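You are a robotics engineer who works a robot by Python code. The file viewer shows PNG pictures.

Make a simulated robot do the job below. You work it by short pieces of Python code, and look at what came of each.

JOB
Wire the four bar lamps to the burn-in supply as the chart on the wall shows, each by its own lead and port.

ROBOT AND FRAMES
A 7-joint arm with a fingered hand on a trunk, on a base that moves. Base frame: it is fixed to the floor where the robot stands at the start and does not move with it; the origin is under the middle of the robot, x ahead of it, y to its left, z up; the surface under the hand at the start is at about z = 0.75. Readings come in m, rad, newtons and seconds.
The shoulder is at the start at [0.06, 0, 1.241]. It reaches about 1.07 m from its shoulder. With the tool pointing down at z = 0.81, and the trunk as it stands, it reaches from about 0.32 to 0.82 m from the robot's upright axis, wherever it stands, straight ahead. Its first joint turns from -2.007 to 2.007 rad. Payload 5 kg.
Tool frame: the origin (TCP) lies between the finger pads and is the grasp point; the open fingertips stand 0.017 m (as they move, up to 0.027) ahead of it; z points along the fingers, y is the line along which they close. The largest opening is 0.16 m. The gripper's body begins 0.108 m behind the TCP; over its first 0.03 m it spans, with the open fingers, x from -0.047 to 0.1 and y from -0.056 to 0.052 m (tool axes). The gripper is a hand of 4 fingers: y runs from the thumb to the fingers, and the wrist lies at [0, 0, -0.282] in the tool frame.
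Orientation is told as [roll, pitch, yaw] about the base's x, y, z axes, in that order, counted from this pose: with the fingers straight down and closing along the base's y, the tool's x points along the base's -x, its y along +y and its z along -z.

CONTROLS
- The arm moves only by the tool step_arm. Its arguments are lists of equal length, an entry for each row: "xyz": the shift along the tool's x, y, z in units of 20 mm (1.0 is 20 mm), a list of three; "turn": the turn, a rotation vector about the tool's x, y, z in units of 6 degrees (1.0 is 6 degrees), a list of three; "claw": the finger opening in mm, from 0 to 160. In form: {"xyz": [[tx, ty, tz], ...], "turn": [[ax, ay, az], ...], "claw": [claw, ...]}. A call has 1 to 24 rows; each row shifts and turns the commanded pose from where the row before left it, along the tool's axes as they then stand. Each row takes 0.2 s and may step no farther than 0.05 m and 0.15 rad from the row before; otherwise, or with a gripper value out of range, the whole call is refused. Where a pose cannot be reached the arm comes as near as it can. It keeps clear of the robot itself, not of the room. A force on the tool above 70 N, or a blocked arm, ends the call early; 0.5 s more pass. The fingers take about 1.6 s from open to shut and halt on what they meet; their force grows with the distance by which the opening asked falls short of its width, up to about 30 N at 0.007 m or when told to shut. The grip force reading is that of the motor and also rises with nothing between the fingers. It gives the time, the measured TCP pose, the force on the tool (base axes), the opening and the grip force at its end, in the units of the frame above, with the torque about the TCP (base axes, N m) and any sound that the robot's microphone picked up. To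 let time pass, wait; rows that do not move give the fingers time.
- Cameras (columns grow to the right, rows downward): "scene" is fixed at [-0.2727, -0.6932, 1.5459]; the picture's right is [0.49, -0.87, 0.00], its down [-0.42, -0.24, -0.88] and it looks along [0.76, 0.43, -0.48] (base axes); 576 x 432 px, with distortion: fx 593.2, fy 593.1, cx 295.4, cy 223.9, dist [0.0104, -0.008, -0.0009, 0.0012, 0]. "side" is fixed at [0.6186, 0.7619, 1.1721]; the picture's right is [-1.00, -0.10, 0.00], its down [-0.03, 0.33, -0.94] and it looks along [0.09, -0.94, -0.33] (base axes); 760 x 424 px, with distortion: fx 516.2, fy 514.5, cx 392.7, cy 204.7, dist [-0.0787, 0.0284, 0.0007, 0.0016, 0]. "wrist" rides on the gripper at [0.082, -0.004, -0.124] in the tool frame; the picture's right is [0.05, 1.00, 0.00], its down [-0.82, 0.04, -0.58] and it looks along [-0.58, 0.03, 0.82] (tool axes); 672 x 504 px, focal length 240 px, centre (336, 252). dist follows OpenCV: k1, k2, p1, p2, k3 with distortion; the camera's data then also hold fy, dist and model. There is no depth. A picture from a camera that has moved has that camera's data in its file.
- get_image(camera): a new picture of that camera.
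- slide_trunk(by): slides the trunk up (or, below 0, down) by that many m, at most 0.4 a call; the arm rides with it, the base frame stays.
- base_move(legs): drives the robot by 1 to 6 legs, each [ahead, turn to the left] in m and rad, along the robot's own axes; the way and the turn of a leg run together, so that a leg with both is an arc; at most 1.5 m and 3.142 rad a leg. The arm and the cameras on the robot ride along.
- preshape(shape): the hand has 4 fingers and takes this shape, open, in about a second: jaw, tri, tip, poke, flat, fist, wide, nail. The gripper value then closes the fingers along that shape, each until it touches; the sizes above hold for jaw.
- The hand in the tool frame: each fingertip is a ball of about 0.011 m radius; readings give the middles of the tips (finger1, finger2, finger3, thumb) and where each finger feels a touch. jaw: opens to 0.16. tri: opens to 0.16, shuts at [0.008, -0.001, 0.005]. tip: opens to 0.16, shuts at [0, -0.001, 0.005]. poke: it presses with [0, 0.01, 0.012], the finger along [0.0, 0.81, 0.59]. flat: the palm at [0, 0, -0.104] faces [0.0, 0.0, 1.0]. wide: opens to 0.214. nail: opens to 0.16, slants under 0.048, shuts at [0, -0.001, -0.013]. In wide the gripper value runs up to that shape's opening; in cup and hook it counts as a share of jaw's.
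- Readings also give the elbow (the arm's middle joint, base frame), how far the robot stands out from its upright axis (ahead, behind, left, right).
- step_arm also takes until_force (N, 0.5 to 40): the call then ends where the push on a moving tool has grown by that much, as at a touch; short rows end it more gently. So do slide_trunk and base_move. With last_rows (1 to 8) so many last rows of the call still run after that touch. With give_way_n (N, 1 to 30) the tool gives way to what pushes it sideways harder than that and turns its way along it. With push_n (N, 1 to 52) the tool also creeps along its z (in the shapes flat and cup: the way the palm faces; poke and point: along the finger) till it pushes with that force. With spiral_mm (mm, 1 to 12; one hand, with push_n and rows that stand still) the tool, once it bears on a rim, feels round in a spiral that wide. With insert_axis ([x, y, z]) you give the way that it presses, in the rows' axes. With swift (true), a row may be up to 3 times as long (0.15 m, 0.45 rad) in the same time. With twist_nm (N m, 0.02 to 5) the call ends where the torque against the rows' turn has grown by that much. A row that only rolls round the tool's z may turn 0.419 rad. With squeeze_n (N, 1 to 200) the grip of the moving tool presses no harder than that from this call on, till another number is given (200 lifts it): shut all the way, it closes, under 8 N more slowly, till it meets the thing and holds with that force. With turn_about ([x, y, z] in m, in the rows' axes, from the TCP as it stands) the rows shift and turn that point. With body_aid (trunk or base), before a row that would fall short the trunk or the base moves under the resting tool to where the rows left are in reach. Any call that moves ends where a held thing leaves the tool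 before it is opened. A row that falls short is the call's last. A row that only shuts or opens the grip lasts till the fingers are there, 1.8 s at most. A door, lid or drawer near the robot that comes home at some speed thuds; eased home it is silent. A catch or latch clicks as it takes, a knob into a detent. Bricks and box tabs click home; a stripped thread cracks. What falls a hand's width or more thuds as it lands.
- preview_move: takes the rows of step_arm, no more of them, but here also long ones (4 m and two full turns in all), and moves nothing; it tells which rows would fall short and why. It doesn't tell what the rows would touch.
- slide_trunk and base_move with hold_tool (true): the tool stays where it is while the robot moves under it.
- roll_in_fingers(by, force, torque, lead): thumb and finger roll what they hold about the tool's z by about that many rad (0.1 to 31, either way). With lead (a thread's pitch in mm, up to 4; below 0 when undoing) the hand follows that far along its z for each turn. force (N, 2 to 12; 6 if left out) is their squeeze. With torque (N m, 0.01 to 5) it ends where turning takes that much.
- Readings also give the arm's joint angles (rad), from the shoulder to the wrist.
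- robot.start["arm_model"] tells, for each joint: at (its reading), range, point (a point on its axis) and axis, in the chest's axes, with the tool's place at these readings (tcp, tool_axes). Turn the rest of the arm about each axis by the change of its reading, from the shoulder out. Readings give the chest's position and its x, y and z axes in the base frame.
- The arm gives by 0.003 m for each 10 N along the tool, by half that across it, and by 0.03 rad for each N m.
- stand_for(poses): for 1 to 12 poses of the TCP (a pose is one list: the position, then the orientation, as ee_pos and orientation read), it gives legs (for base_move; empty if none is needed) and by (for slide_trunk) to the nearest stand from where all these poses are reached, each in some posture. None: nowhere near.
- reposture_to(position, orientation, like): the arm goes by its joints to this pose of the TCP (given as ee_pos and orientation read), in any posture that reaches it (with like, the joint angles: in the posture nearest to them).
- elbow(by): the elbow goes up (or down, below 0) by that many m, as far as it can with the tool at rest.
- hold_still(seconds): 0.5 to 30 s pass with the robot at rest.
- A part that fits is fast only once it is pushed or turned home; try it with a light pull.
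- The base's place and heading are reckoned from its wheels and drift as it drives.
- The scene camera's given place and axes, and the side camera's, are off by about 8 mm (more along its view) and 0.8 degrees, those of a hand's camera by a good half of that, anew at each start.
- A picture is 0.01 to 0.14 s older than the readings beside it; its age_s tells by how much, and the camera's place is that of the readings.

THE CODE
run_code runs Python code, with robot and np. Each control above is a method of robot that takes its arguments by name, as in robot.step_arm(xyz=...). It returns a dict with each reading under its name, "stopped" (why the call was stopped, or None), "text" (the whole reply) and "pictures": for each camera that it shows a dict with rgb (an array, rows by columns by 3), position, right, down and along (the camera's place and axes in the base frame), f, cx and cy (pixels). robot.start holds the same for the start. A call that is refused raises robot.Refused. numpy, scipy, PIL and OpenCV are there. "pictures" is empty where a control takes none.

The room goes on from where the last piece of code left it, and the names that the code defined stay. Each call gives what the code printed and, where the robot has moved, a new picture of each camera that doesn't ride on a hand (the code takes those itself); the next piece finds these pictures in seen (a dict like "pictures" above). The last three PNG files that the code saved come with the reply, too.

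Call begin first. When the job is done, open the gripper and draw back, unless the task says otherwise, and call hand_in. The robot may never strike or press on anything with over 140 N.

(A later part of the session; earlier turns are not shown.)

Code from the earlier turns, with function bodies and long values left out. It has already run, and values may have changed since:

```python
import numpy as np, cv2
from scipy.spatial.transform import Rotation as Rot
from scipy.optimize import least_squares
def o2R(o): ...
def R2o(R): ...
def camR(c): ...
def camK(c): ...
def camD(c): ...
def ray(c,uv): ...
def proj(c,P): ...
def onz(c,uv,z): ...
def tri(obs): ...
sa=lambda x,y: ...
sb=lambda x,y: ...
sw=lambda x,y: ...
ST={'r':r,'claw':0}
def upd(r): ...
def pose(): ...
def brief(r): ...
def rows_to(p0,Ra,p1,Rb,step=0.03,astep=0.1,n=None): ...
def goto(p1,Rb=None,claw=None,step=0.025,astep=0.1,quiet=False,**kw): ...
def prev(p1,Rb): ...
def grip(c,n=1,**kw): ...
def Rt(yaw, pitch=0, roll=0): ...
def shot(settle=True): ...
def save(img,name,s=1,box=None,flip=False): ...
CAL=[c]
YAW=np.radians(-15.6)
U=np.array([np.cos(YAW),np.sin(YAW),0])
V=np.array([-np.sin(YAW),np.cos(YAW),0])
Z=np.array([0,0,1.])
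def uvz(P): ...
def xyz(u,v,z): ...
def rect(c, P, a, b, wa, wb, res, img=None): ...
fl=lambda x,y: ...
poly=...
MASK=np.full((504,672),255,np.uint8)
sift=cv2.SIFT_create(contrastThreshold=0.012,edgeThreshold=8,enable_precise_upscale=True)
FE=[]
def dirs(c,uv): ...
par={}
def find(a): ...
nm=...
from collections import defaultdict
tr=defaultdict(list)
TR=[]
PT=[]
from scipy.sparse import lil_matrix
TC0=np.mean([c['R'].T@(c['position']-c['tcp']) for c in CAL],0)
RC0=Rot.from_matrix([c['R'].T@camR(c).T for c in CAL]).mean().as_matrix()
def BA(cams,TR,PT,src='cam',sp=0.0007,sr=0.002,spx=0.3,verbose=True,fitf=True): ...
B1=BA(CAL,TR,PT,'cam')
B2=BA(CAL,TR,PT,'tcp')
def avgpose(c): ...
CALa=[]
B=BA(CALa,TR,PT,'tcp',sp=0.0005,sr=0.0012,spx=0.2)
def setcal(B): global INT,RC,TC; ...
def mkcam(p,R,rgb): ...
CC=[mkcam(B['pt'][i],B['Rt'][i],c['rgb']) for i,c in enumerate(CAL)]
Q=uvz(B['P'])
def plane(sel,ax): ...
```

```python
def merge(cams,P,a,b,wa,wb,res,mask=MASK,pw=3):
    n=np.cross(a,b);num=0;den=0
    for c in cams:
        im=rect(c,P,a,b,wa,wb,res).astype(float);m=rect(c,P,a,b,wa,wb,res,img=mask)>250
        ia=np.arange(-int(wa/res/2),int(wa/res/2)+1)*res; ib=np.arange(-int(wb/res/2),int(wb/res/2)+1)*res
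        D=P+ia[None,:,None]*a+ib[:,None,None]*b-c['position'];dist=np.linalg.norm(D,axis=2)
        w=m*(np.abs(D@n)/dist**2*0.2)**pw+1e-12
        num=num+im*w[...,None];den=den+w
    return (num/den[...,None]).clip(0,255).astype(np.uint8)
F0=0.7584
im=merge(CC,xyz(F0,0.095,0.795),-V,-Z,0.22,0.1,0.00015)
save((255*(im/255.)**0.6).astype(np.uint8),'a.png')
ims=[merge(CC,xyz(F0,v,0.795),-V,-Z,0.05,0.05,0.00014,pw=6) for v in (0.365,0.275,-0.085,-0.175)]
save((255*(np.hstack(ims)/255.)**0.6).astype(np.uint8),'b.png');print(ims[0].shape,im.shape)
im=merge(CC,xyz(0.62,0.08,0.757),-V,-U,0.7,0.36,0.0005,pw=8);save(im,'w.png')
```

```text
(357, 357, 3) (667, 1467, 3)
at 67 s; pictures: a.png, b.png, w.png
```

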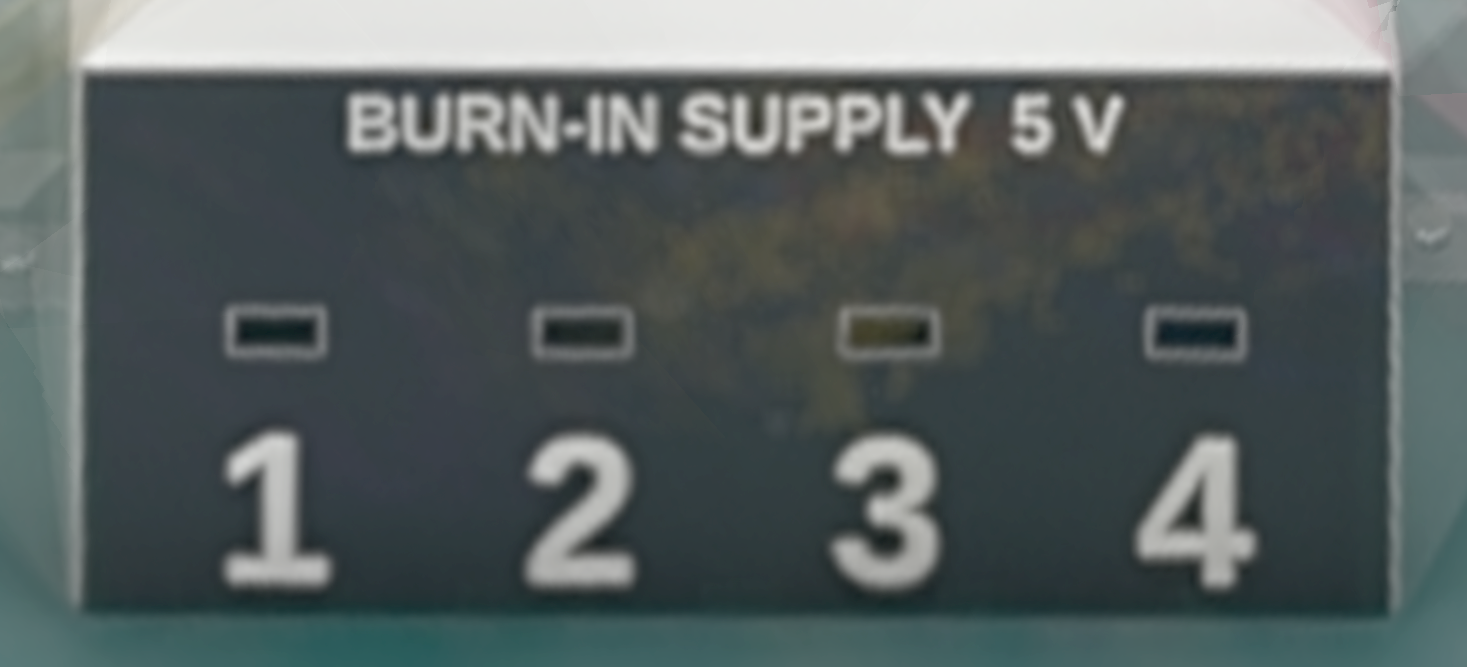

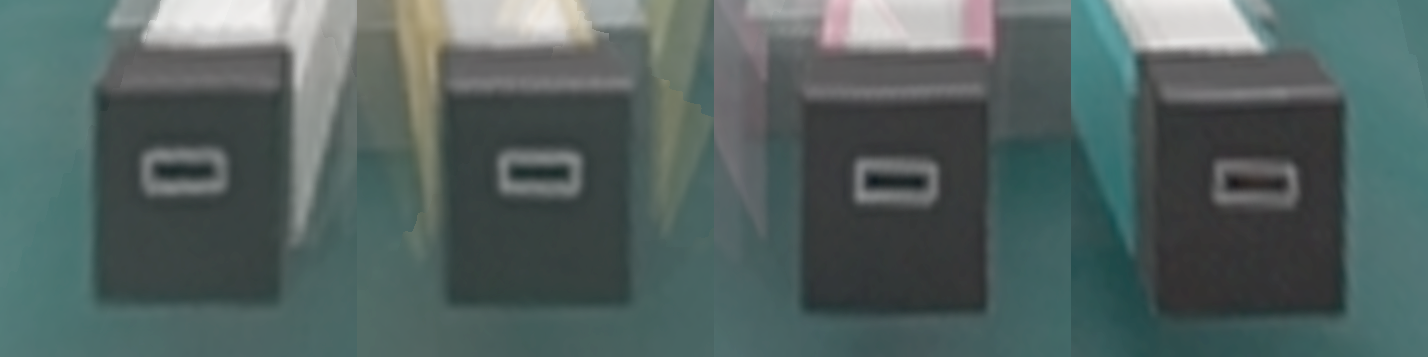

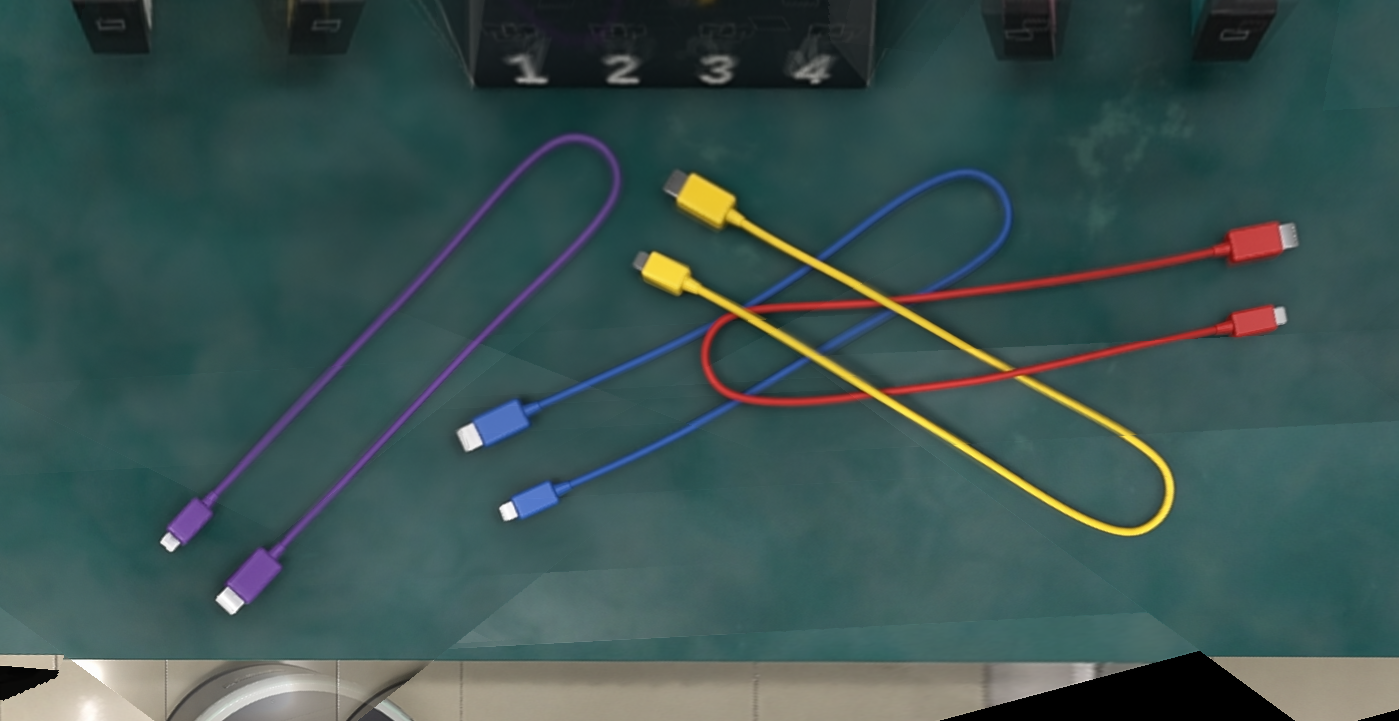

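```python
from scipy.ndimage import map_coordinates
from scipy.spatial import ConvexHull
def colmap(rgb,col):
    f=cv2.GaussianBlur(rgb.astype('f4'),(0,0),0.5);r,g,b=f[...,0],f[...,1],f[...,2];s=r+g+b+30
    return {'pur':((r+b)/2-g)/s,'blu':(b-g)/s,'yel':((r+g)/2-b)/s,'red':(r-g)/s}[col]
def plugR(yaw,pitch=0,roll=0): # relative to U; pitch>0 nose up
    return Rot.from_euler('z',YAW+np.radians(yaw)).as_matrix()@Rot.from_euler('y',-pitch,degrees=True).as_matrix()@Rot.from_euler('x',roll,degrees=True).as_matrix()
_s=np.array([[np.cos(a)*np.cos(b),np.sin(a)*np.cos(b),np.sin(b)] for a in np.arange(0,6.28,0.5236) for b in np.linspace(-1.5708,1.5708,7)])
SG=np.array([[i,j,k] for i in(-1,1) for j in(-1,1) for k in(-1,1)])
def boxpts(dim,r=0.0012): return ((SG*(np.array(dim)/2-r))[:,None]+_s[None]*r).reshape(-1,3)
def pj(c,P):
    Q=(np.atleast_2d(P)-c['position'])@np.array([c['right'],c['down'],c['along']]).T; return c['f']*Q[:,:2]/Q[:,2:]+[c['cx'],c['cy']]
def outline(c,P,R,dim,sp=1.0):
    uv=pj(c,P+boxpts(dim)@R.T);h=ConvexHull(uv);v=uv[h.vertices];v2=np.r_[v,v[:1]];L=np.r_[0,np.cumsum(np.linalg.norm(np.diff(v2,axis=0),axis=1))]
    t=np.arange(0,L[-1],sp);k=np.searchsorted(L,t,'right')-1;d=(v2[k+1]-v2[k]);d/=np.linalg.norm(d,axis=1,keepdims=True)
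    return v2[k]+d*(t-L[k])[:,None],np.c_[d[:,1],-d[:,0]]
def edges(c,cm,P,R,dim,rng=3,mask=None,thr=0.06):
    q,n=outline(c,P,R,dim);s=np.arange(-rng-1,rng+1.01,0.25);G=q[:,None]+n[:,None]*s[None,:,None]
    val=map_coordinates(cm,[G[...,1],G[...,0]],order=1,mode='nearest');E=[]
    for i in range(len(q)):
        if not(3<q[i,0]<668 and 3<q[i,1]<500): continue
        if mask is not None and mask[int(q[i,1]),int(q[i,0])]==0: continue
        g=-np.gradient(val[i]);g=np.convolve(g,np.ones(5)/5,'same');k=4+g[4:-4].argmax()
        if val[i,max(k-6,0)]-val[i,min(k+6,len(s)-1)]<thr or k==4 or k==len(s)-5: continue
        w=g[k-4:k+5].clip(0)**2;E.append(q[i]+n[i]*(s[k-4:k+5]@w/w.sum()))
    return np.array(E).reshape(-1,2)
def sdist(c,E,P,R,dim):
    eq=ConvexHull(pj(c,P+boxpts(dim)@R.T)).equations; return (E@eq[:,:2].T+eq[:,2]).max(1)
def fit_table(cams,col,u,v,yaw,dim,freedim=False,mask=MASK,maxd=0.3):
    x=np.r_[u*1000,v*1000,yaw,np.array(dim)*1000,0.]
    cs=[c for c in cams if np.linalg.norm(c['position']-xyz(u,v,0.755))<maxd and (xyz(u,v,0.755)-c['position'])@c['along']>0.05];cms=[colmap(c['rgb'],col) for c in cs]
    def g(x): return xyz(x[0]/1000,x[1]/1000,0.75+x[5]/2000+x[6]/1000),plugR(x[2]),x[3:6]/1000
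    for rng in (5,3,2,2):
        Es=[edges(c,cm,*g(x),rng,mask) for c,cm in zip(cs,cms)]
        f=lambda x:np.concatenate([sdist(c,E,*g(x)) for c,E in zip(cs,Es) if len(E)>20]+[(x[3:6]-np.array(dim)*1000)*(0.01 if freedim else 30),[x[6]*(0.01 if freedim else 1)]])
        s=least_squares(f,x,loss='cauchy',f_scale=0.4,diff_step=1e-5);x=s.x
    print(col,x,'views',sum(len(E)>20 for E in Es),'med',np.median(np.abs(s.fun)).round(2));return x
m2uv=lambda x,y:(0.62+(360-y)*0.0005,0.08+(699.5-x)*0.0005)
PL={}
for k,(x,y,yaw) in dict(purA=(254,573,135),purC=(189,520,137),bluA=(500,423,115),bluC=(535,500,113),yelA=(706,200,59),yelC=(666,273,59),redA=(1255,242,-80),redC=(1253,321,-79)).items():
    PL[k]=fit_table(CC,k[:3],*m2uv(x,y),yaw,(0.026,0.017,0.009) if k[3]=='A' else (0.021,0.013,0.007),freedim=True)
def zoom(c,P,hw=40,s=6,flip=True,draw=None):
    u0=pj(c,P)[0];M=np.array([[s,0,hw*s-s*u0[0]],[0,s,hw*s-s*u0[1]]],float)
    if flip: M=np.array([[-s,0,hw*s+s*u0[0]],[0,-s,hw*s+s*u0[1]]],float)
    im=cv2.warpAffine(c['rgb'],M,(2*hw*s,2*hw*s),flags=cv2.INTER_CUBIC)
    if draw:
        for pts,colr,closed in draw:
            q=np.c_[pts,np.ones(len(pts))]@M.T;cv2.polylines(im,[(q*16).round().astype(np.int32)],closed,colr,1,cv2.LINE_AA,4)
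    return im
def pp(k): x=PL[k];return xyz(x[0]/1000,x[1]/1000,0.75+x[5]/2000+x[6]/1000),plugR(x[2]),x[3:6]/1000
save(np.vstack([np.hstack([zoom(CC[i],pp(k)[0],draw=[(outline(CC[i],*pp(k))[0],(255,255,255),True)]) for i,k in row]) for row in ([(17,'purA'),(17,'purC'),(16,'bluA')],[(12,'yelA'),(12,'yelC'),(7,'redA')])]),'a.png')
```

```text
pur [512.8693 302.4882 136.654   25.8688  16.4855   4.6378   4.8009] views 3 med 0.18
pur [540.0094 334.5755 136.6791  22.0022  13.5134   4.5045   4.0719] views 4 med 0.2
blu [589.3446 178.9843 115.2796  25.5434  15.8048   8.373    1.057 ] views 10 med 0.32
blu [550.5258 161.8991 113.9493  21.6282  13.4042   3.653    4.7956] views 5 med 0.23
yel [700.2197  76.5982  60.5179  27.0082  17.6143   9.0711   1.0702] views 10 med 0.28
yel [663.9229  96.4688  64.1249  22.7048  14.6483   7.5755   2.0474] views 12 med 0.32
red [ 679.3629 -197.8214  -79.3769   24.7534   16.1256    8.4643    0.5414] views 3 med 0.19
red [ 640.003  -197.9143  -78.6799   20.5111   12.9984    8.8813   -1.2757] views 3 med 0.22
at 67 s; pictures: a.png
```

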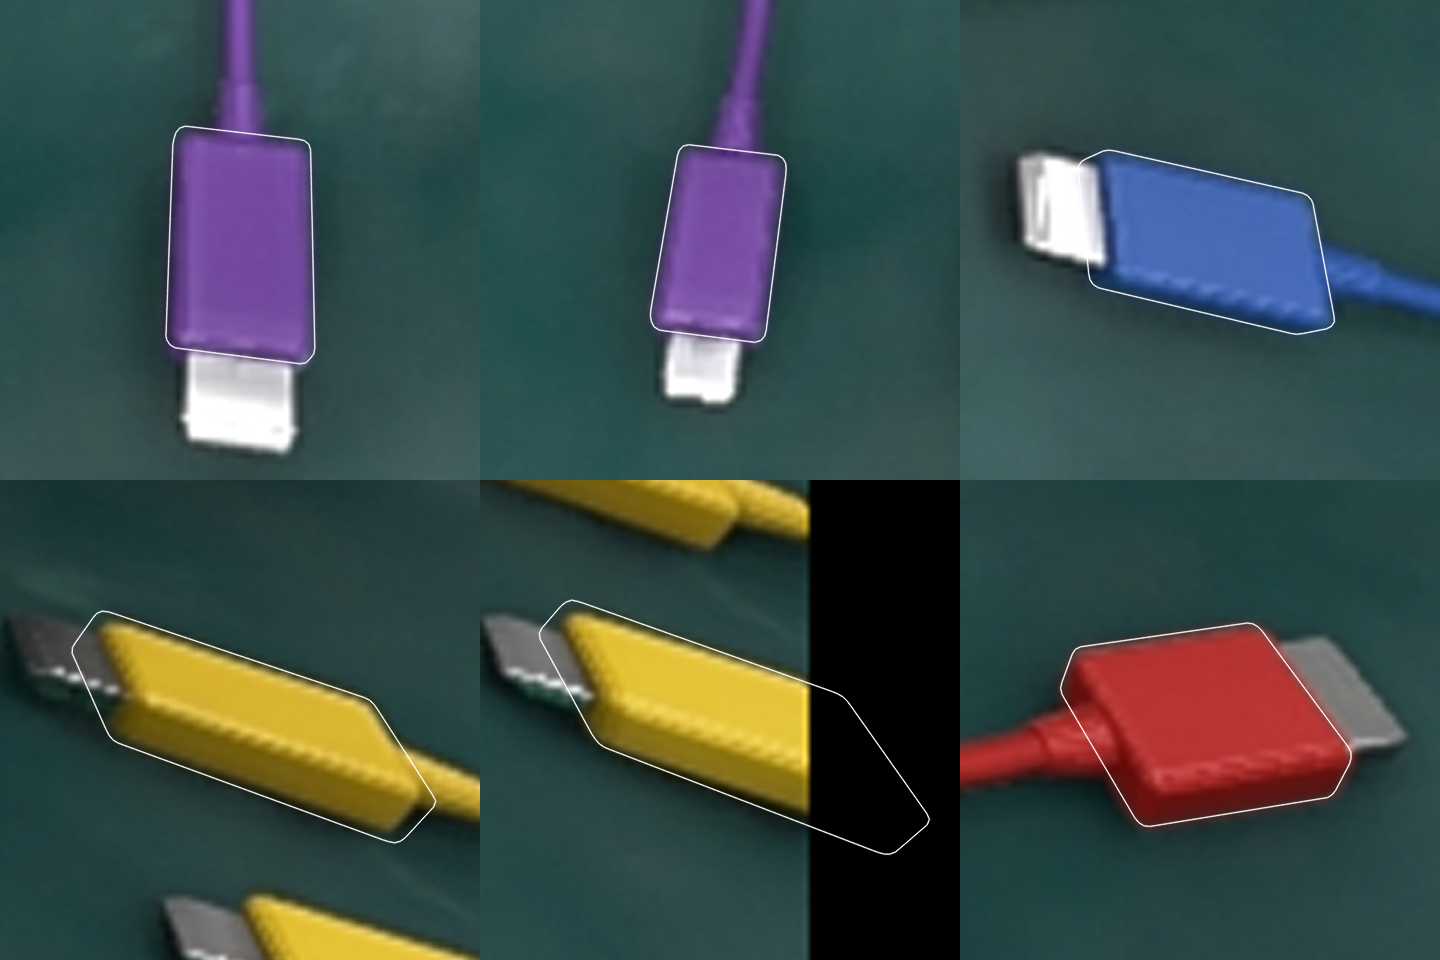

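```python
def colmap(rgb,col):
    f=cv2.GaussianBlur(rgb.astype('f4'),(0,0),0.5);r,g,b=f[...,0],f[...,1],f[...,2];s=(r+g+b)*0.5+170
    return {'pur':((r+b)/2-g)/s,'blu':(b-g)/s,'yel':((r+g)/2-b)/s,'red':(r-g)/s}[col]
for k in ('yelA','yelC','redA','redC','bluA','bluC'):
    x=PL[k];fit_table(CC,k[:3],x[0]/1000,x[1]/1000,x[2],(0.025,0.016,0.009) if k[3]=='A' else (0.021,0.013,0.008),freedim=True)
PP=np.array([0,-0.0013,0.0052])
def RT(yaw,pitch=30,roll=0): return Rt(yaw+np.degrees(YAW),pitch,roll)
def tcp_for(P,R): return P-R@PP
R=RT(114,30,2)
print(R@np.array([0,0.12,0]))
print(prev(tcp_for(xyz(0.553,0.156,0.80),R),R))
R=RT(137,30,2);print(prev(tcp_for(xyz(0.544,0.331,0.80),R),R))
print(ST['r']['text'])
```

```text
yel [700.209   76.5861  60.4762  26.2897  16.9127   8.6735   1.3417] views 10 med 0.25
yel [663.9393  96.6377  64.0165  21.8933  14.023    7.2593   2.4382] views 12 med 0.28
red [ 679.4154 -198.0189  -79.3849   24.8815   15.8159    8.6126    0.0927] views 3 med 0.18
red [ 639.9728 -197.8377  -78.5877   20.7541   12.8217    8.2316   -0.6843] views 3 med 0.2
blu [588.9841 178.7309 115.4282  25.5993  16.5082   3.5897   5.707 ] views 9 med 0.23
blu [550.4982 161.9689 113.873   21.483   13.1096   3.6163   4.8113] views 5 med 0.21
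[-0.1186 -0.0175  0.0042]
would fall short: row 12 (row 12: joint 7 at its end (1 is at the shoulder); short by 0.006 m and 0.07 rad; another posture of the arm reaches the last pose; with body_aid the robot looks for a place from which the rows are in reach)
fingertips at the last pose, as now bent (base frame): [[0.486, -0.036, 0.787], [0.483, -0.011, 0.803], [0.479, 0.015, 0.818], [0.664, 0.015, 0.798]]
would fall short: row 12 (row 12: joint 7 at its end (1 is at the shoulder); short by 0.009 m and 0.209 rad; another posture of the arm reaches the last pose; with body_aid the robot looks for a place from which the rows are in reach)
fingertips at the last pose, as now bent (base frame): [[0.546, 0.104, 0.787], [0.534, 0.126, 0.803], [0.52, 0.148, 0.818], [0.691, 0.22, 0.798]]
time: 67.2
ee_pos: [0.6204, 0.1204, 0.8783]
orientation: [-0.003, -0.005, -0.268]
contact_force: [-0.5, -0.1, -0.3]
ft_torque: [0.01, 0.02, 0.01]
grip_width: 0.1598
gripper_force: 0.0
shape: jaw
fingertips: [[0.0293, 0.09, 0.0063], [-0.0002, 0.0902, 0.0061], [-0.0299, 0.0905, 0.0054], [-0.0005, -0.0933, 0.0034]]
joint angles: [0.162, 0.803, 0.492, 1.984, -0.897, 0.621, -0.607]
elbow: [0.4485, -0.028, 1.4822]
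joints allow a turn about the tool's z of: [5.411, -2.618]
trunk travel left (down, up): [-0.85, 0.14]
robot x, y, heading: [0.0895, 0.0003, 0.002]
stands out: [0.599, 0.302, 0.345, 0.345]
chest position: [0.0889, -0.0009, 1.2393]
chest axes: [[1.0, -0.0013, -0.0001], [0.0013, 1.0, -0.0001], [0.0001, 0.0001, 1.0]]
at 67 s; pictures: scene, side
```

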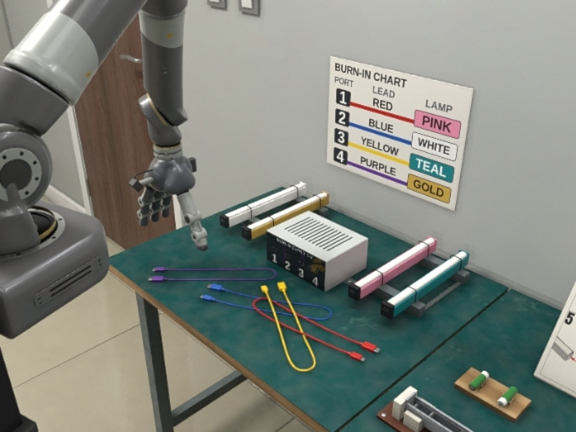

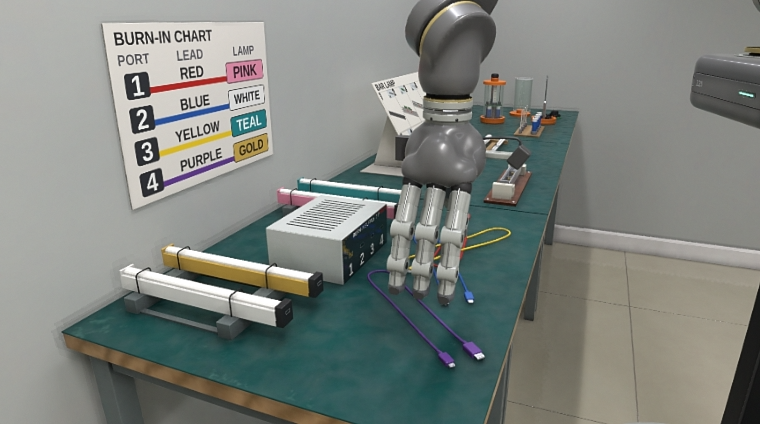

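```python
AM=robot.start['arm_model'];QA=np.array(AM['at']);QR=np.array(AM['range']);AP=np.array(AM['point']);AX=np.array(AM['axis']);AX/=np.linalg.norm(AX,axis=1,keepdims=True)
def fk(q,dz=0,jac=False):
    ch=np.array(ST['r']['chest position'])+[0,0,dz];R=np.eye(3);t=ch.copy();pts=[];axs=[]
    for i in range(7):
        pts.append(R@AP[i]+t);axs.append(R@AX[i]);Ri=Rot.from_rotvec(AX[i]*(q[i]-QA[i])).as_matrix()
        t=t+R@(AP[i]-Ri@AP[i]);R=R@Ri
    p=R@np.array(AM['tcp'])+t;Rr=R@np.array(AM['tool_axes']).T
    if jac: return p,Rr,np.array([np.r_[np.cross(a,p-o),a] for a,o in zip(axs,pts)]).T,np.array(pts)
    return p,Rr
print(fk(ST['r']['joint angles'])[0],ST['r']['ee_pos'])
def ik(p,R,q0,dz=0,fix=None):
    q=np.array(q0,float)
    for it in range(100):
        a,Ra,J,_=fk(q,dz,True);e=np.r_[p-a,0.3*Rot.from_matrix(R@Ra.T).as_rotvec()];J[3:]*=0.3
        if fix is not None: J[:,fix]=0
        if np.linalg.norm(e)<2e-4: return q
        dq=J.T@np.linalg.solve(J@J.T+1e-4*np.eye(6),e);q+=dq*min(1,0.3/np.abs(dq).max())
    return None
def family(p,R,dz=0):
    out=[]
    for q3 in np.arange(-1.5,1.51,0.5):
        for s in ([0,0.8,q3,2,-1.5*q3,0.6,-1],[0,0.8,q3,2,1.5,-0.6,-2],[0,0.8,q3,2,-1.5,0.6,-2],[0,0.8,q3,2,-1.5,-0.6,0],[0,0.8,q3,2,1.5,0.6,0]):
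            q=ik(p,R,s,dz,fix=2)
            if q is None: continue
            q=(q+np.pi)%(2*np.pi)-np.pi
            if q[3]>0 and q[1]>0 and not any(np.abs(q-o).max()<0.1 for o in out): out.append(q)
    return out
for nm,P,R in [('bluC',xyz(0.553,0.156,0.761),RT(114,30,2)),('purC',xyz(0.544,0.331,0.761),RT(137,30,2)),('white',xyz(0.74,0.364,0.795),RT(0,30,2))]:
    print(nm)
    for q in family(tcp_for(P,R),R): print(q.round(2),'ok' if ((q>QR[:,0])&(q<QR[:,1])).all() else '--',fk(q,0,True)[3][3].round(2))
```

```text
[0.6211 0.12   0.8784] [0.6204, 0.1204, 0.8783]
bluC
[-0.56  1.57 -1.    1.87  1.16  1.88  1.04] ok [0.49 0.18 1.22]
[-0.56  1.57 -1.    1.87 -0.78 -1.88 -0.89] ok [0.49 0.18 1.22]
[-0.15  1.18 -0.5   1.87  1.    1.18  1.34] ok [0.52 0.04 1.35]
[-0.15  1.18 -0.5   1.87 -1.49 -1.18 -1.16] ok [0.52 0.04 1.35]
[0.3  1.08 0.   1.87 0.63 0.74 1.74] ok [ 0.49 -0.11  1.39]
[ 0.3   1.08  0.    1.87 -2.12 -0.74 -1.02] ok [ 0.49 -0.11  1.39]
[ 0.74  1.18  0.5   1.87 -0.26  0.57  2.52] ok [ 0.44 -0.24  1.35]
[ 0.74  1.18  0.5   1.87 -3.11 -0.57 -0.34] -- [ 0.44 -0.24  1.35]
[ 1.15  1.57  1.    1.87 -1.4   0.97  3.13] -- [ 0.34 -0.34  1.22]
[ 1.15  1.57  1.    1.87  2.26 -0.97  0.51] ok [ 0.34 -0.34  1.22]
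[ 1.41  2.31  1.5   1.87 -2.41  1.93  2.85] ok [ 0.23 -0.28  0.98]
[ 1.41  2.31  1.5   1.87  1.98 -1.94  0.96] ok [ 0.23 -0.28  0.98]
purC
[-1.01  2.1  -1.5   1.62  0.33 -2.76  0.06] ok [0.36 0.26 1.04]
[-1.01  2.1  -1.5   1.62  1.08  2.76  0.8 ] ok [0.36 0.26 1.04]
[-0.83  1.56 -1.    1.62  1.09  1.84  1.2 ] ok [0.43 0.26 1.22]
[-0.83  1.56 -1.    1.62 -0.89 -1.84 -0.78] ok [0.43 0.26 1.22]
[-0.49  1.24 -0.5   1.62  0.86  1.26  1.49] ok [0.49 0.16 1.33]
[-0.49  1.24 -0.5   1.62 -1.58 -1.26 -0.95] ok [0.49 0.16 1.33]
[-0.1   1.15  0.    1.62  0.45  0.9   1.88] ok [0.52 0.04 1.36]
[-0.1   1.15  0.    1.62 -2.22 -0.89 -0.79] ok [0.52 0.04 1.36]
[ 0.29  1.24  0.5   1.62 -0.29  0.77  2.46] ok [ 0.52 -0.09  1.33]
[ 0.29  1.24  0.5   1.62 -3.04 -0.76 -0.29] -- [ 0.52 -0.09  1.33]
[ 0.63  1.56  1.    1.62 -1.23  1.04  2.94] ok [ 0.48 -0.2   1.22]
[ 0.63  1.56  1.    1.62  2.47 -1.04  0.36] ok [ 0.48 -0.2   1.22]
[ 0.81  2.1   1.5   1.62 -2.11  1.71  2.87] ok [ 0.41 -0.22  1.04]
[ 0.81  2.1   1.5   1.62  2.08 -1.71  0.78] ok [ 0.41 -0.22  1.04]
white
[-1.24  2.01 -1.5   1.65 -0.66 -1.21  1.71] ok [0.3  0.32 1.07]
[-1.24  2.01 -1.5   1.65  1.81  1.21 -2.1 ] ok [0.3  0.32 1.07]
[-1.06  1.47 -1.    1.65  1.69  0.6  -2.24] ok [0.37 0.32 1.26]
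[-1.06  1.48 -1.    1.65 -1.14 -0.6   1.21] ok [0.37 0.32 1.26]
[-0.73  1.17 -0.5   1.65  1.7   0.1  -2.42] ok [0.44 0.23 1.36]
[-0.73  1.17 -0.5   1.65 -1.37 -0.1   0.75] ok [0.44 0.23 1.36]
[-0.34  1.08  0.    1.65 -1.82  0.31  0.65] ok [0.49 0.12 1.39]
[-0.34  1.08  0.    1.65  1.48 -0.31 -2.33] ok [0.49 0.12 1.39]
[ 0.05  1.17  0.5   1.65 -2.08  0.71  0.35] ok [0.52 0.   1.36]
[ 0.05  1.17  0.5   1.65  1.43 -0.71 -2.42] ok [0.52 0.   1.36]
[ 0.38  1.47  1.    1.65 -2.46  1.19 -0.05] ok [ 0.52 -0.11  1.26]
[ 0.38  1.48  1.    1.65  1.34 -1.19 -2.54] ok [ 0.52 -0.11  1.25]
[ 0.56  2.01  1.5   1.65 -3.05  1.71 -0.65] -- [ 0.47 -0.15  1.07]
[ 0.56  2.01  1.5   1.65  1.13 -1.71 -2.75] ok [ 0.47 -0.15  1.07]
at 67 s; pictures: none, as the robot has not moved
```

```python
r=goto([0.62,0.05,1.0],Rt(30,0),quiet=True)
r=upd(robot.preshape(shape='tip'));r=grip(24)
R=RT(114,30,2);x=PL['bluC']
def plug_pinch(u,v,yaw,back,z): return xyz(u,v,z)-plugR(yaw)[:,0]*back
Pg=plug_pinch(0.5505,0.1619,113.9,0.0045,0.761)
p1=tcp_for(Pg+[0,0,0.2],R);q=ik(p1,R,[0.2,1.0,-0.1,1.87,-2.0,-0.8,-1.02],fix=2);print(q)
r=upd(robot.reposture_to(position=p1.tolist(),orientation=R2o(R).tolist(),like=q.tolist()));brief(r);print(r['joint angles'])
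r=goto(tcp_for(Pg+[0,0,0.03],R),R);print(r['joint angles'],r['fingertips'])
def cshot():
    c=shot();p,R=avgpose(c);d=mkcam(p,R,c['rgb']);d['tips']=c['tips'];d['id']=c['id'];return d
c=cshot();save(c['rgb'],'w.png',2,flip=True)
```

```text
[ 0.209   0.6108 -0.1     2.0418 -2.183  -1.0446 -0.6959]
t 77.3 pos [0.5736, 0.0012, 0.9653] ori [0.039, -0.525, 1.693] F [1.0, -0.4, 0.3] T [-0.02, -0.02, 0.01] w 0.0237 gf 0.1 stop: None []
[0.192, 0.609, -0.119, 2.042, -2.166, -1.052, -0.698]
t 79.2 pos [0.5715, -0.0001, 0.7965] ori [0.04, -0.524, 1.697] F [-0.5, 0.4, -0.2] T [-0.01, 0.0, 0.0] w 0.0237 gf 0.1 stop: None []
[0.251, 1.005, -0.045, 1.915, -2.08, -0.794, -1.009] [[0.0299, 0.1251, -0.0147], [-0.0001, 0.0223, 0.0059], [-0.0302, 0.1257, -0.0152], [0.0, -0.0242, 0.0038]]
at 80 s; pictures: scene, side, w.png
```

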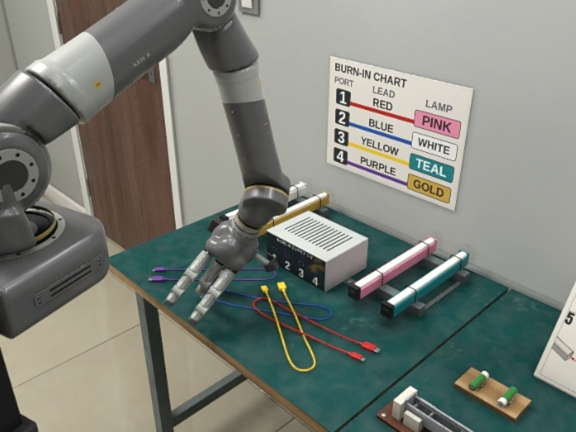

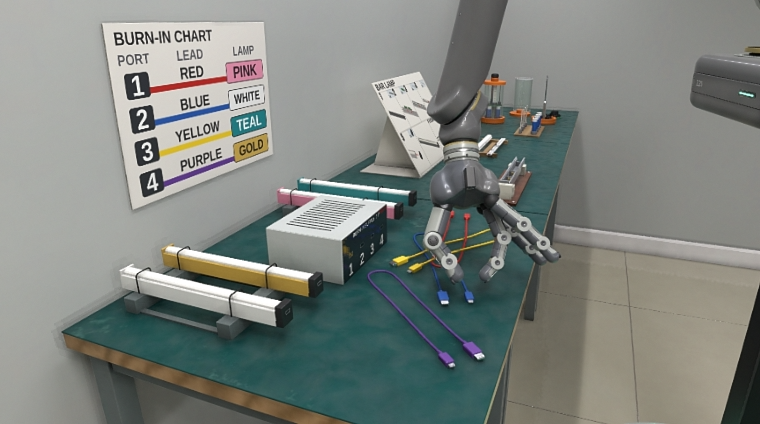

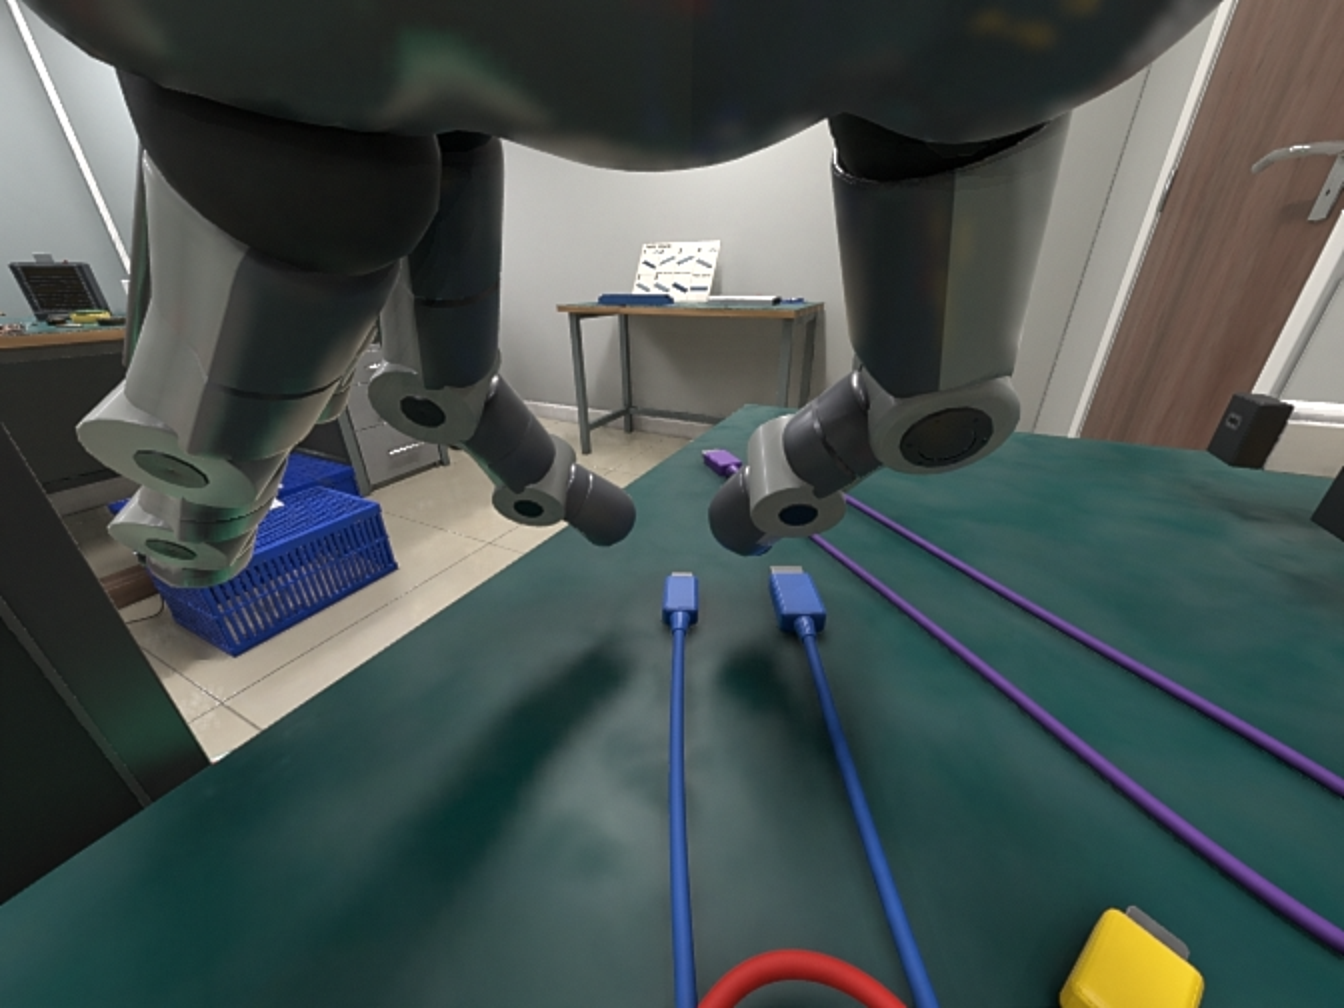

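```python
DIM={'A':np.array([0.025,0.016,0.0086]),'C':np.array([0.021,0.013,0.0076])}
SHL={'A':np.array([0.009,0.012,0.0045]),'C':np.array([0.0065,0.0083,0.003])}
def ballout(c,t,r=0.011):
    P=c['tcp']+c['R']@t;d=P-c['position'];a=np.cross(d,[0,0,1.]);a/=np.linalg.norm(a);b=np.cross(d,a);b/=np.linalg.norm(b);th=np.linspace(0,6.283,40)
    return pj(c,P+r*(np.cos(th)[:,None]*a+np.sin(th)[:,None]*b))
def plugdraw(c,P,R,k):
    sh=P+R[:,0]*(DIM[k][0]+SHL[k][0])/2; q=pj(c,sh+(SG*SHL[k]/2)@R.T)
    return [(outline(c,P,R,DIM[k])[0],(255,255,255),True),(q[ConvexHull(q).vertices],(0,255,0),True)]
def tipdraw(c): return [(ballout(c,c['tips'][i]),(255,255,0),True) for i in (1,3)]
x=fit_table([c],'blu',0.5505,0.1619,113.9,DIM['C'],mask=None)
P=xyz(x[0]/1000,x[1]/1000,0.7538+x[6]/1000)
save(zoom(c,(P+Pg+[0,0,0.03])/2,60,7,draw=plugdraw(c,P,plugR(x[2]),'C')+tipdraw(c)),'a.png')
Pg=plug_pinch(x[0]/1000,x[1]/1000,x[2],0.0045,0.761)
r=goto(tcp_for(Pg+[0,0,0.008],R),R)
c=cshot()
x=fit_table([c],'blu',0.5505,0.1619,113.9,DIM['C'],mask=None);P=xyz(x[0]/1000,x[1]/1000,0.7538+x[6]/1000)
print('pinch rel plug',plugR(x[2]).T@(c['tcp']+c['R']@(c['tips'][[1,3]].mean(0))-P)*1000)
save(zoom(c,P,60,7,draw=plugdraw(c,P,plugR(x[2]),'C')+tipdraw(c)),'b.png')
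```

```text
blu [549.4732 163.395  114.3573  20.9997  12.9994   7.5997  -0.1391] views 1 med 0.1
t 80.5 pos [0.5752, 0.0027, 0.774] ori [0.043, -0.523, 1.697] F [0.3, 0.4, -0.6] T [0.0, -0.05, -0.04] w 0.0237 gf 0.0 stop: None []
blu [549.6605 164.503  113.3077  20.9997  12.9995   7.5998  -0.1382] views 1 med 0.23
pinch rel plug [-6.6177 -0.5421 15.8369]
at 81 s; pictures: scene, side, a.png, b.png
```

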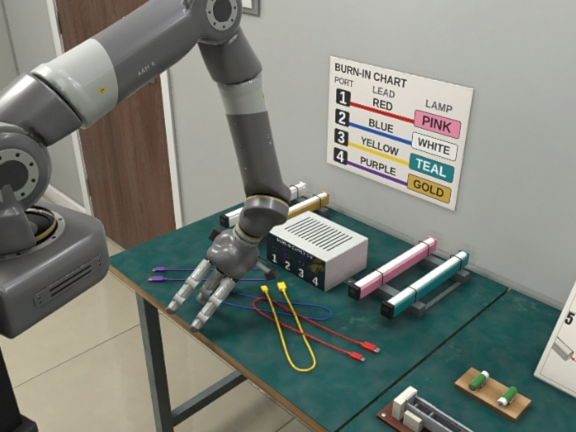

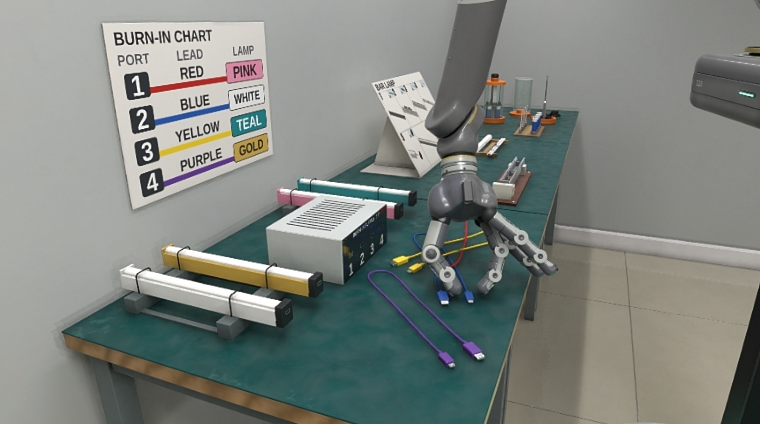

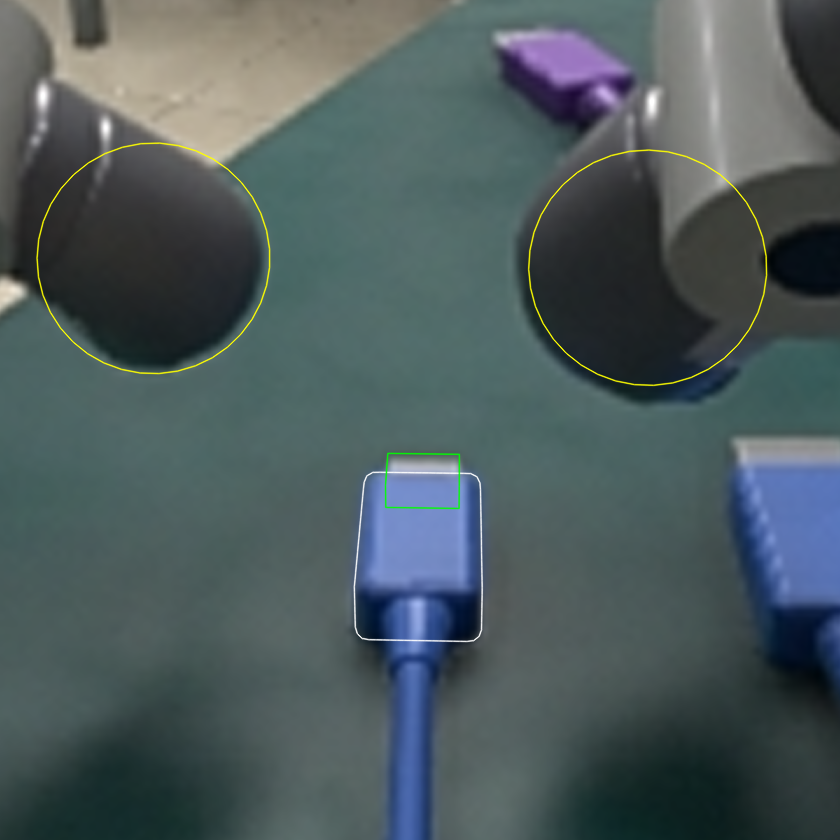

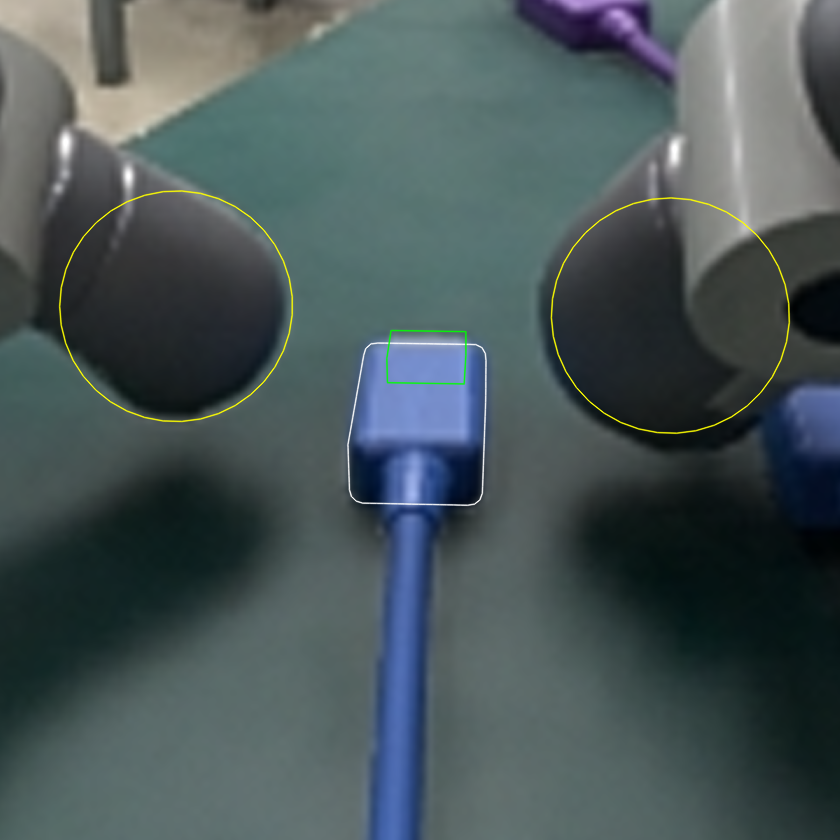

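```python
PP=np.array([0,0,0.005])
def ballout(c,t,r=0.011):
    P=c['tcp']+c['R']@t;d=P-c['position'];a=np.cross(d,[0,0,1.]);a/=np.linalg.norm(a);b=np.cross(d,a);b/=np.linalg.norm(b);th=np.linspace(0,6.283,40)
    return pj(c,P+r*(np.cos(th)[:,None]*a+np.sin(th)[:,None]*b))
def tipdraw(c): return [(ballout(c,c['tips'][i],r),(255,255,0),True) for i,r in ((1,0.0105),(3,0.0125))]
def rel(d,n=None,step=0.01,rot=None,about=None,quiet=False,pad=0,**kw):
    # relative move in base axes (no dependence on position noise); rot: base-frame rotvec
    p0,Ra=pose();d=np.array(d,float);Rb=Ra if rot is None else Rot.from_rotvec(rot).as_matrix()@Ra
    if about is not None: d=d+Ra@about-Rb@about
    xyz_,turn=rows_to(p0,Ra,p0+d,Rb,step,0.05,n);xyz_+=[[0,0,0]]*pad;turn+=[[0,0,0]]*pad
    r=upd(robot.step_arm(xyz=xyz_,turn=turn,claw=[ST['claw']]*len(turn),**kw))
    if not quiet: brief(r)
    return r
grip(20)
fw=plugR(113.9)[:,0];lf=plugR(113.9)[:,1]
r=rel(fw*0.0015-lf*0.0007,rot=-fw*np.radians(2.3),about=PP)
r=rel([0,0,-0.012],n=8,until_force=2.5)
c=cshot();brief(ST['r']);im1=zoom(c,c['tcp'],50,6)
r=grip(0,n=3,squeeze_n=10);brief(r)
c=cshot();im2=zoom(c,c['tcp'],50,6)
r=rel([0,0,0.012],n=4)
c=cshot();im3=zoom(c,c['tcp'],50,6);print(r['fingertips'])
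save(np.hstack([im1,im2,im3]),'a.png')
```

```text
t 82.4 pos [0.5742, 0.003, 0.7721] ori [-0.005, -0.523, 1.72] F [-0.1, 0.2, 0.3] T [-0.01, -0.01, -0.03] w 0.0199 gf 0.0 stop: None []
t 83.7 pos [0.5755, 0.0037, 0.7694] ori [-0.005, -0.525, 1.721] F [-0.8, 0.4, 1.0] T [-0.03, -0.03, -0.01] w 0.02 gf 0.0 stop: stopped in row 4: the force on the tool changed by as much as was asked; the commanded pose now lies on the row's line, as far along as the tool got ['touch: [-, -, -, [0.0076, -0.0259, 0.0195]]', "stopped in row 4: the force on the tool changed by as much as was asked; the commanded pose now lies on the row's line, as far along as the tool got"]
t 84.2 pos [0.5755, 0.0037, 0.7694] ori [-0.005, -0.525, 1.721] F [0.6, -0.1, 0.0] T [0.0, -0.04, 0.03] w 0.02 gf 0.1 stop: None ['mean force: [-0.28, 0.39, 0.58]', 'touch: [-, -, -, [0.007, -0.0264, 0.0189]]']
t 86.1 pos [0.5734, 0.0026, 0.7716] ori [-0.003, -0.525, 1.721] F [-2.2, -0.4, 4.7] T [-0.02, 0.1, 0.01] w 0.001 gf 8.9 stop: None ['mean force: [0.09, 0.13, 2.71]', 'touch: [[0.0365, 0.1059, 0.0026], [0.004, 0.0017, 0.0099], -, [0.002, -0.0049, 0.0088]]']
t 87.8 pos [0.5753, 0.0042, 0.7754] ori [0.003, -0.521, 1.717] F [-0.8, -0.5, 0.9] T [-0.03, 0.07, -0.04] w 0.0001 gf 10.3 stop: stopped in row 4: the held thing left the tool; the commanded pose is now the measured one ['touch: [[0.0357, 0.1004, 0.0101], -, -, -]', 'stopped in row 4: the held thing left the tool; the commanded pose is now the measured one']
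[[0.0303, 0.1009, 0.0022], [-0.0003, 0.0068, 0.0042], [-0.03, 0.1028, 0.0021], [0.0, -0.0115, 0.0041]]
at 88 s; pictures: scene, side, a.png
```

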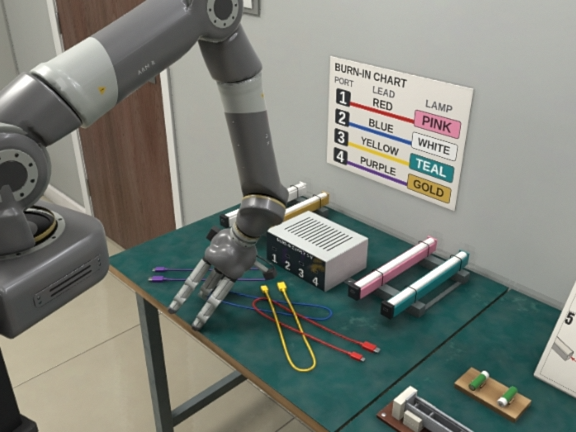

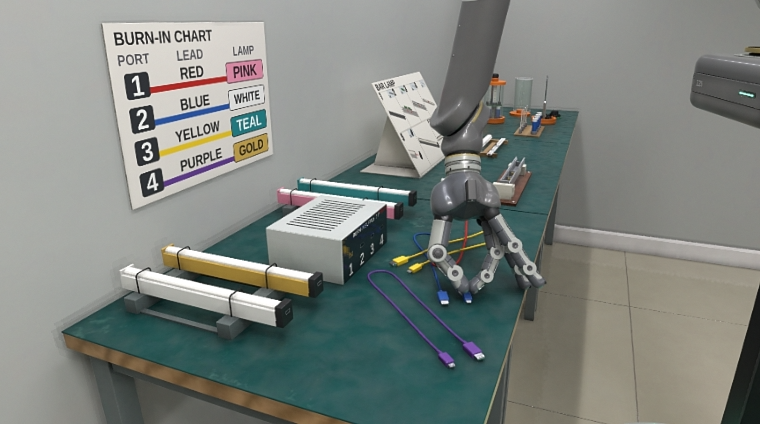

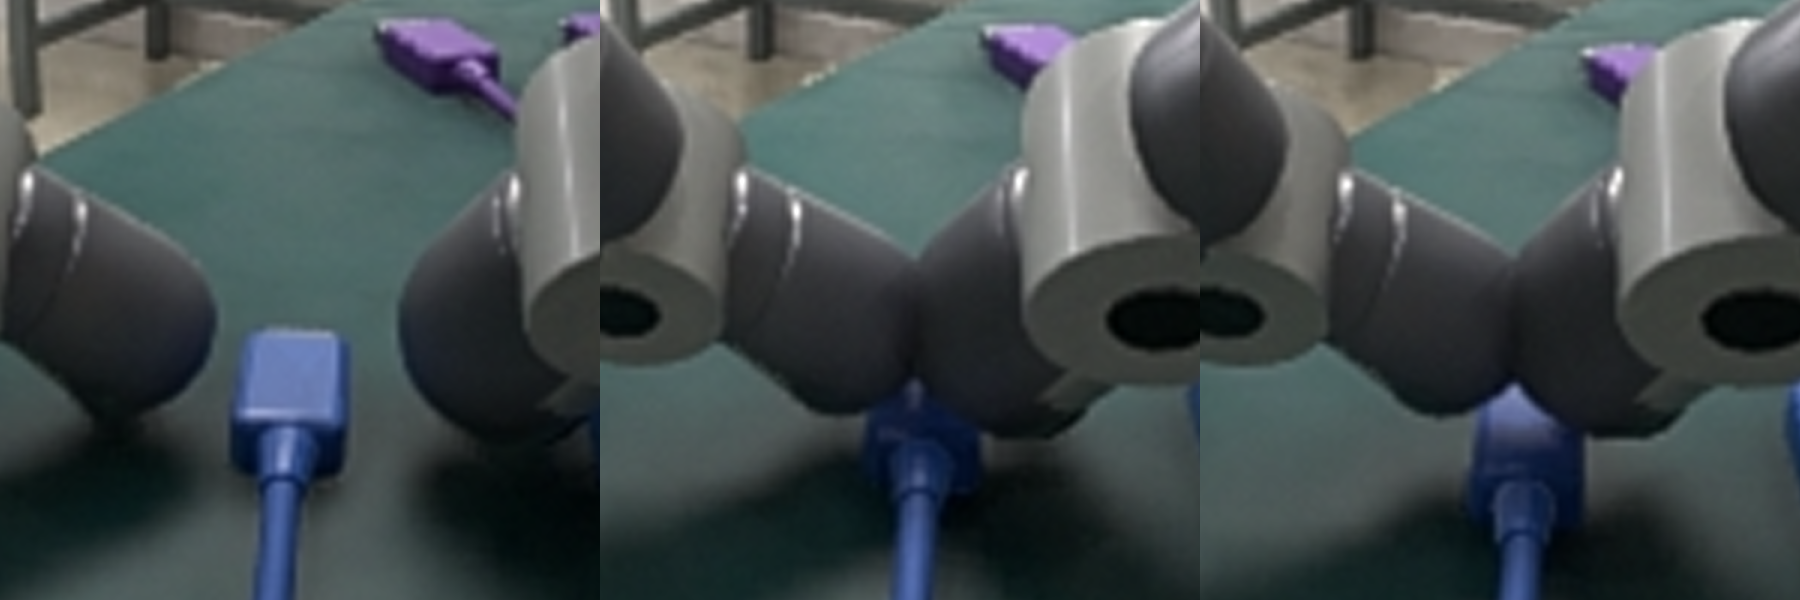

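```python
r=grip(24,n=2,squeeze_n=200);brief(r);print(r['fingertips'])
r=rel([0,0,0.1],step=0.02)
R=Rt(90,15);print(prev([0.63,0.40,1.06],R))
r=goto([0.63,0.40,1.06],R)
ims=[]
def sideshot():
    upd(robot.hold_still(seconds=0.5));s=dict(robot.get_image(camera='side')['pictures']['side']);return s
def sil():
    s=sideshot();p,R=pose();print(ST['r']['grip_width'],ST['r']['fingertips'])
    im=rect(s,p+R@np.array([0,0.02,-0.03]),R[:,1],R[:,2],0.26,0.13,0.0003)
    return im
r=grip(16);ims.append(sil())
r=upd(robot.preshape(shape='nail'));r=grip(26);ims.append(sil());r=grip(16);ims.append(sil());r=grip(8);ims.append(sil())
save(np.vstack([np.hstack(ims[:2]),np.hstack(ims[2:])]),'a.png')
```

```text
t 89.4 pos [0.5753, 0.0043, 0.7754] ori [0.001, -0.522, 1.718] F [-0.4, 0.5, 0.1] T [-0.03, -0.03, 0.01] w 0.0223 gf 0.1 stop: None ['mean force: [-0.39, -0.03, 0.64]']
[[0.0305, 0.1254, -0.0156], [-0.0003, 0.0215, 0.0071], [-0.0299, 0.1244, -0.0156], [-0.0003, -0.0248, 0.0039]]
t 90.9 pos [0.5738, 0.0043, 0.8761] ori [0.001, -0.52, 1.716] F [-0.7, 0.8, 0.5] T [0.03, 0.01, 0.0] w 0.0228 gf 0.0 stop: None []
every row is in reach
fingertips at the last pose, as now bent (base frame): [[0.504, 0.366, 1.067], [0.607, 0.402, 1.054], [0.505, 0.424, 1.083], [0.654, 0.401, 1.057]]
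t 95.0 pos [0.6298, 0.4021, 1.0587] ori [-0.003, -0.261, 1.577] F [1.1, 0.0, 0.0] T [0.02, 0.02, 0.0] w 0.0228 gf 0.2 stop: None []
0.016 [[0.03, 0.1243, -0.0145], [0.0003, 0.0182, 0.0065], [-0.0301, 0.1249, -0.0152], [0.0001, -0.0216, 0.0039]]
0.0249 [[0.03, 0.1241, -0.0144], [0.0003, 0.0231, -0.0121], [-0.0296, 0.123, -0.0133], [-0.0002, -0.0258, -0.0137]]
0.0146 [[0.029, 0.1247, -0.0154], [0.0, 0.0181, -0.0115], [-0.0299, 0.1239, -0.0148], [-0.0001, -0.0199, -0.0143]]
0.0075 [[0.0302, 0.1237, -0.015], [0.0003, 0.0152, -0.012], [-0.0295, 0.1233, -0.0133], [-0.0004, -0.017, -0.0137]]
at 104 s; pictures: scene, side, a.png
```

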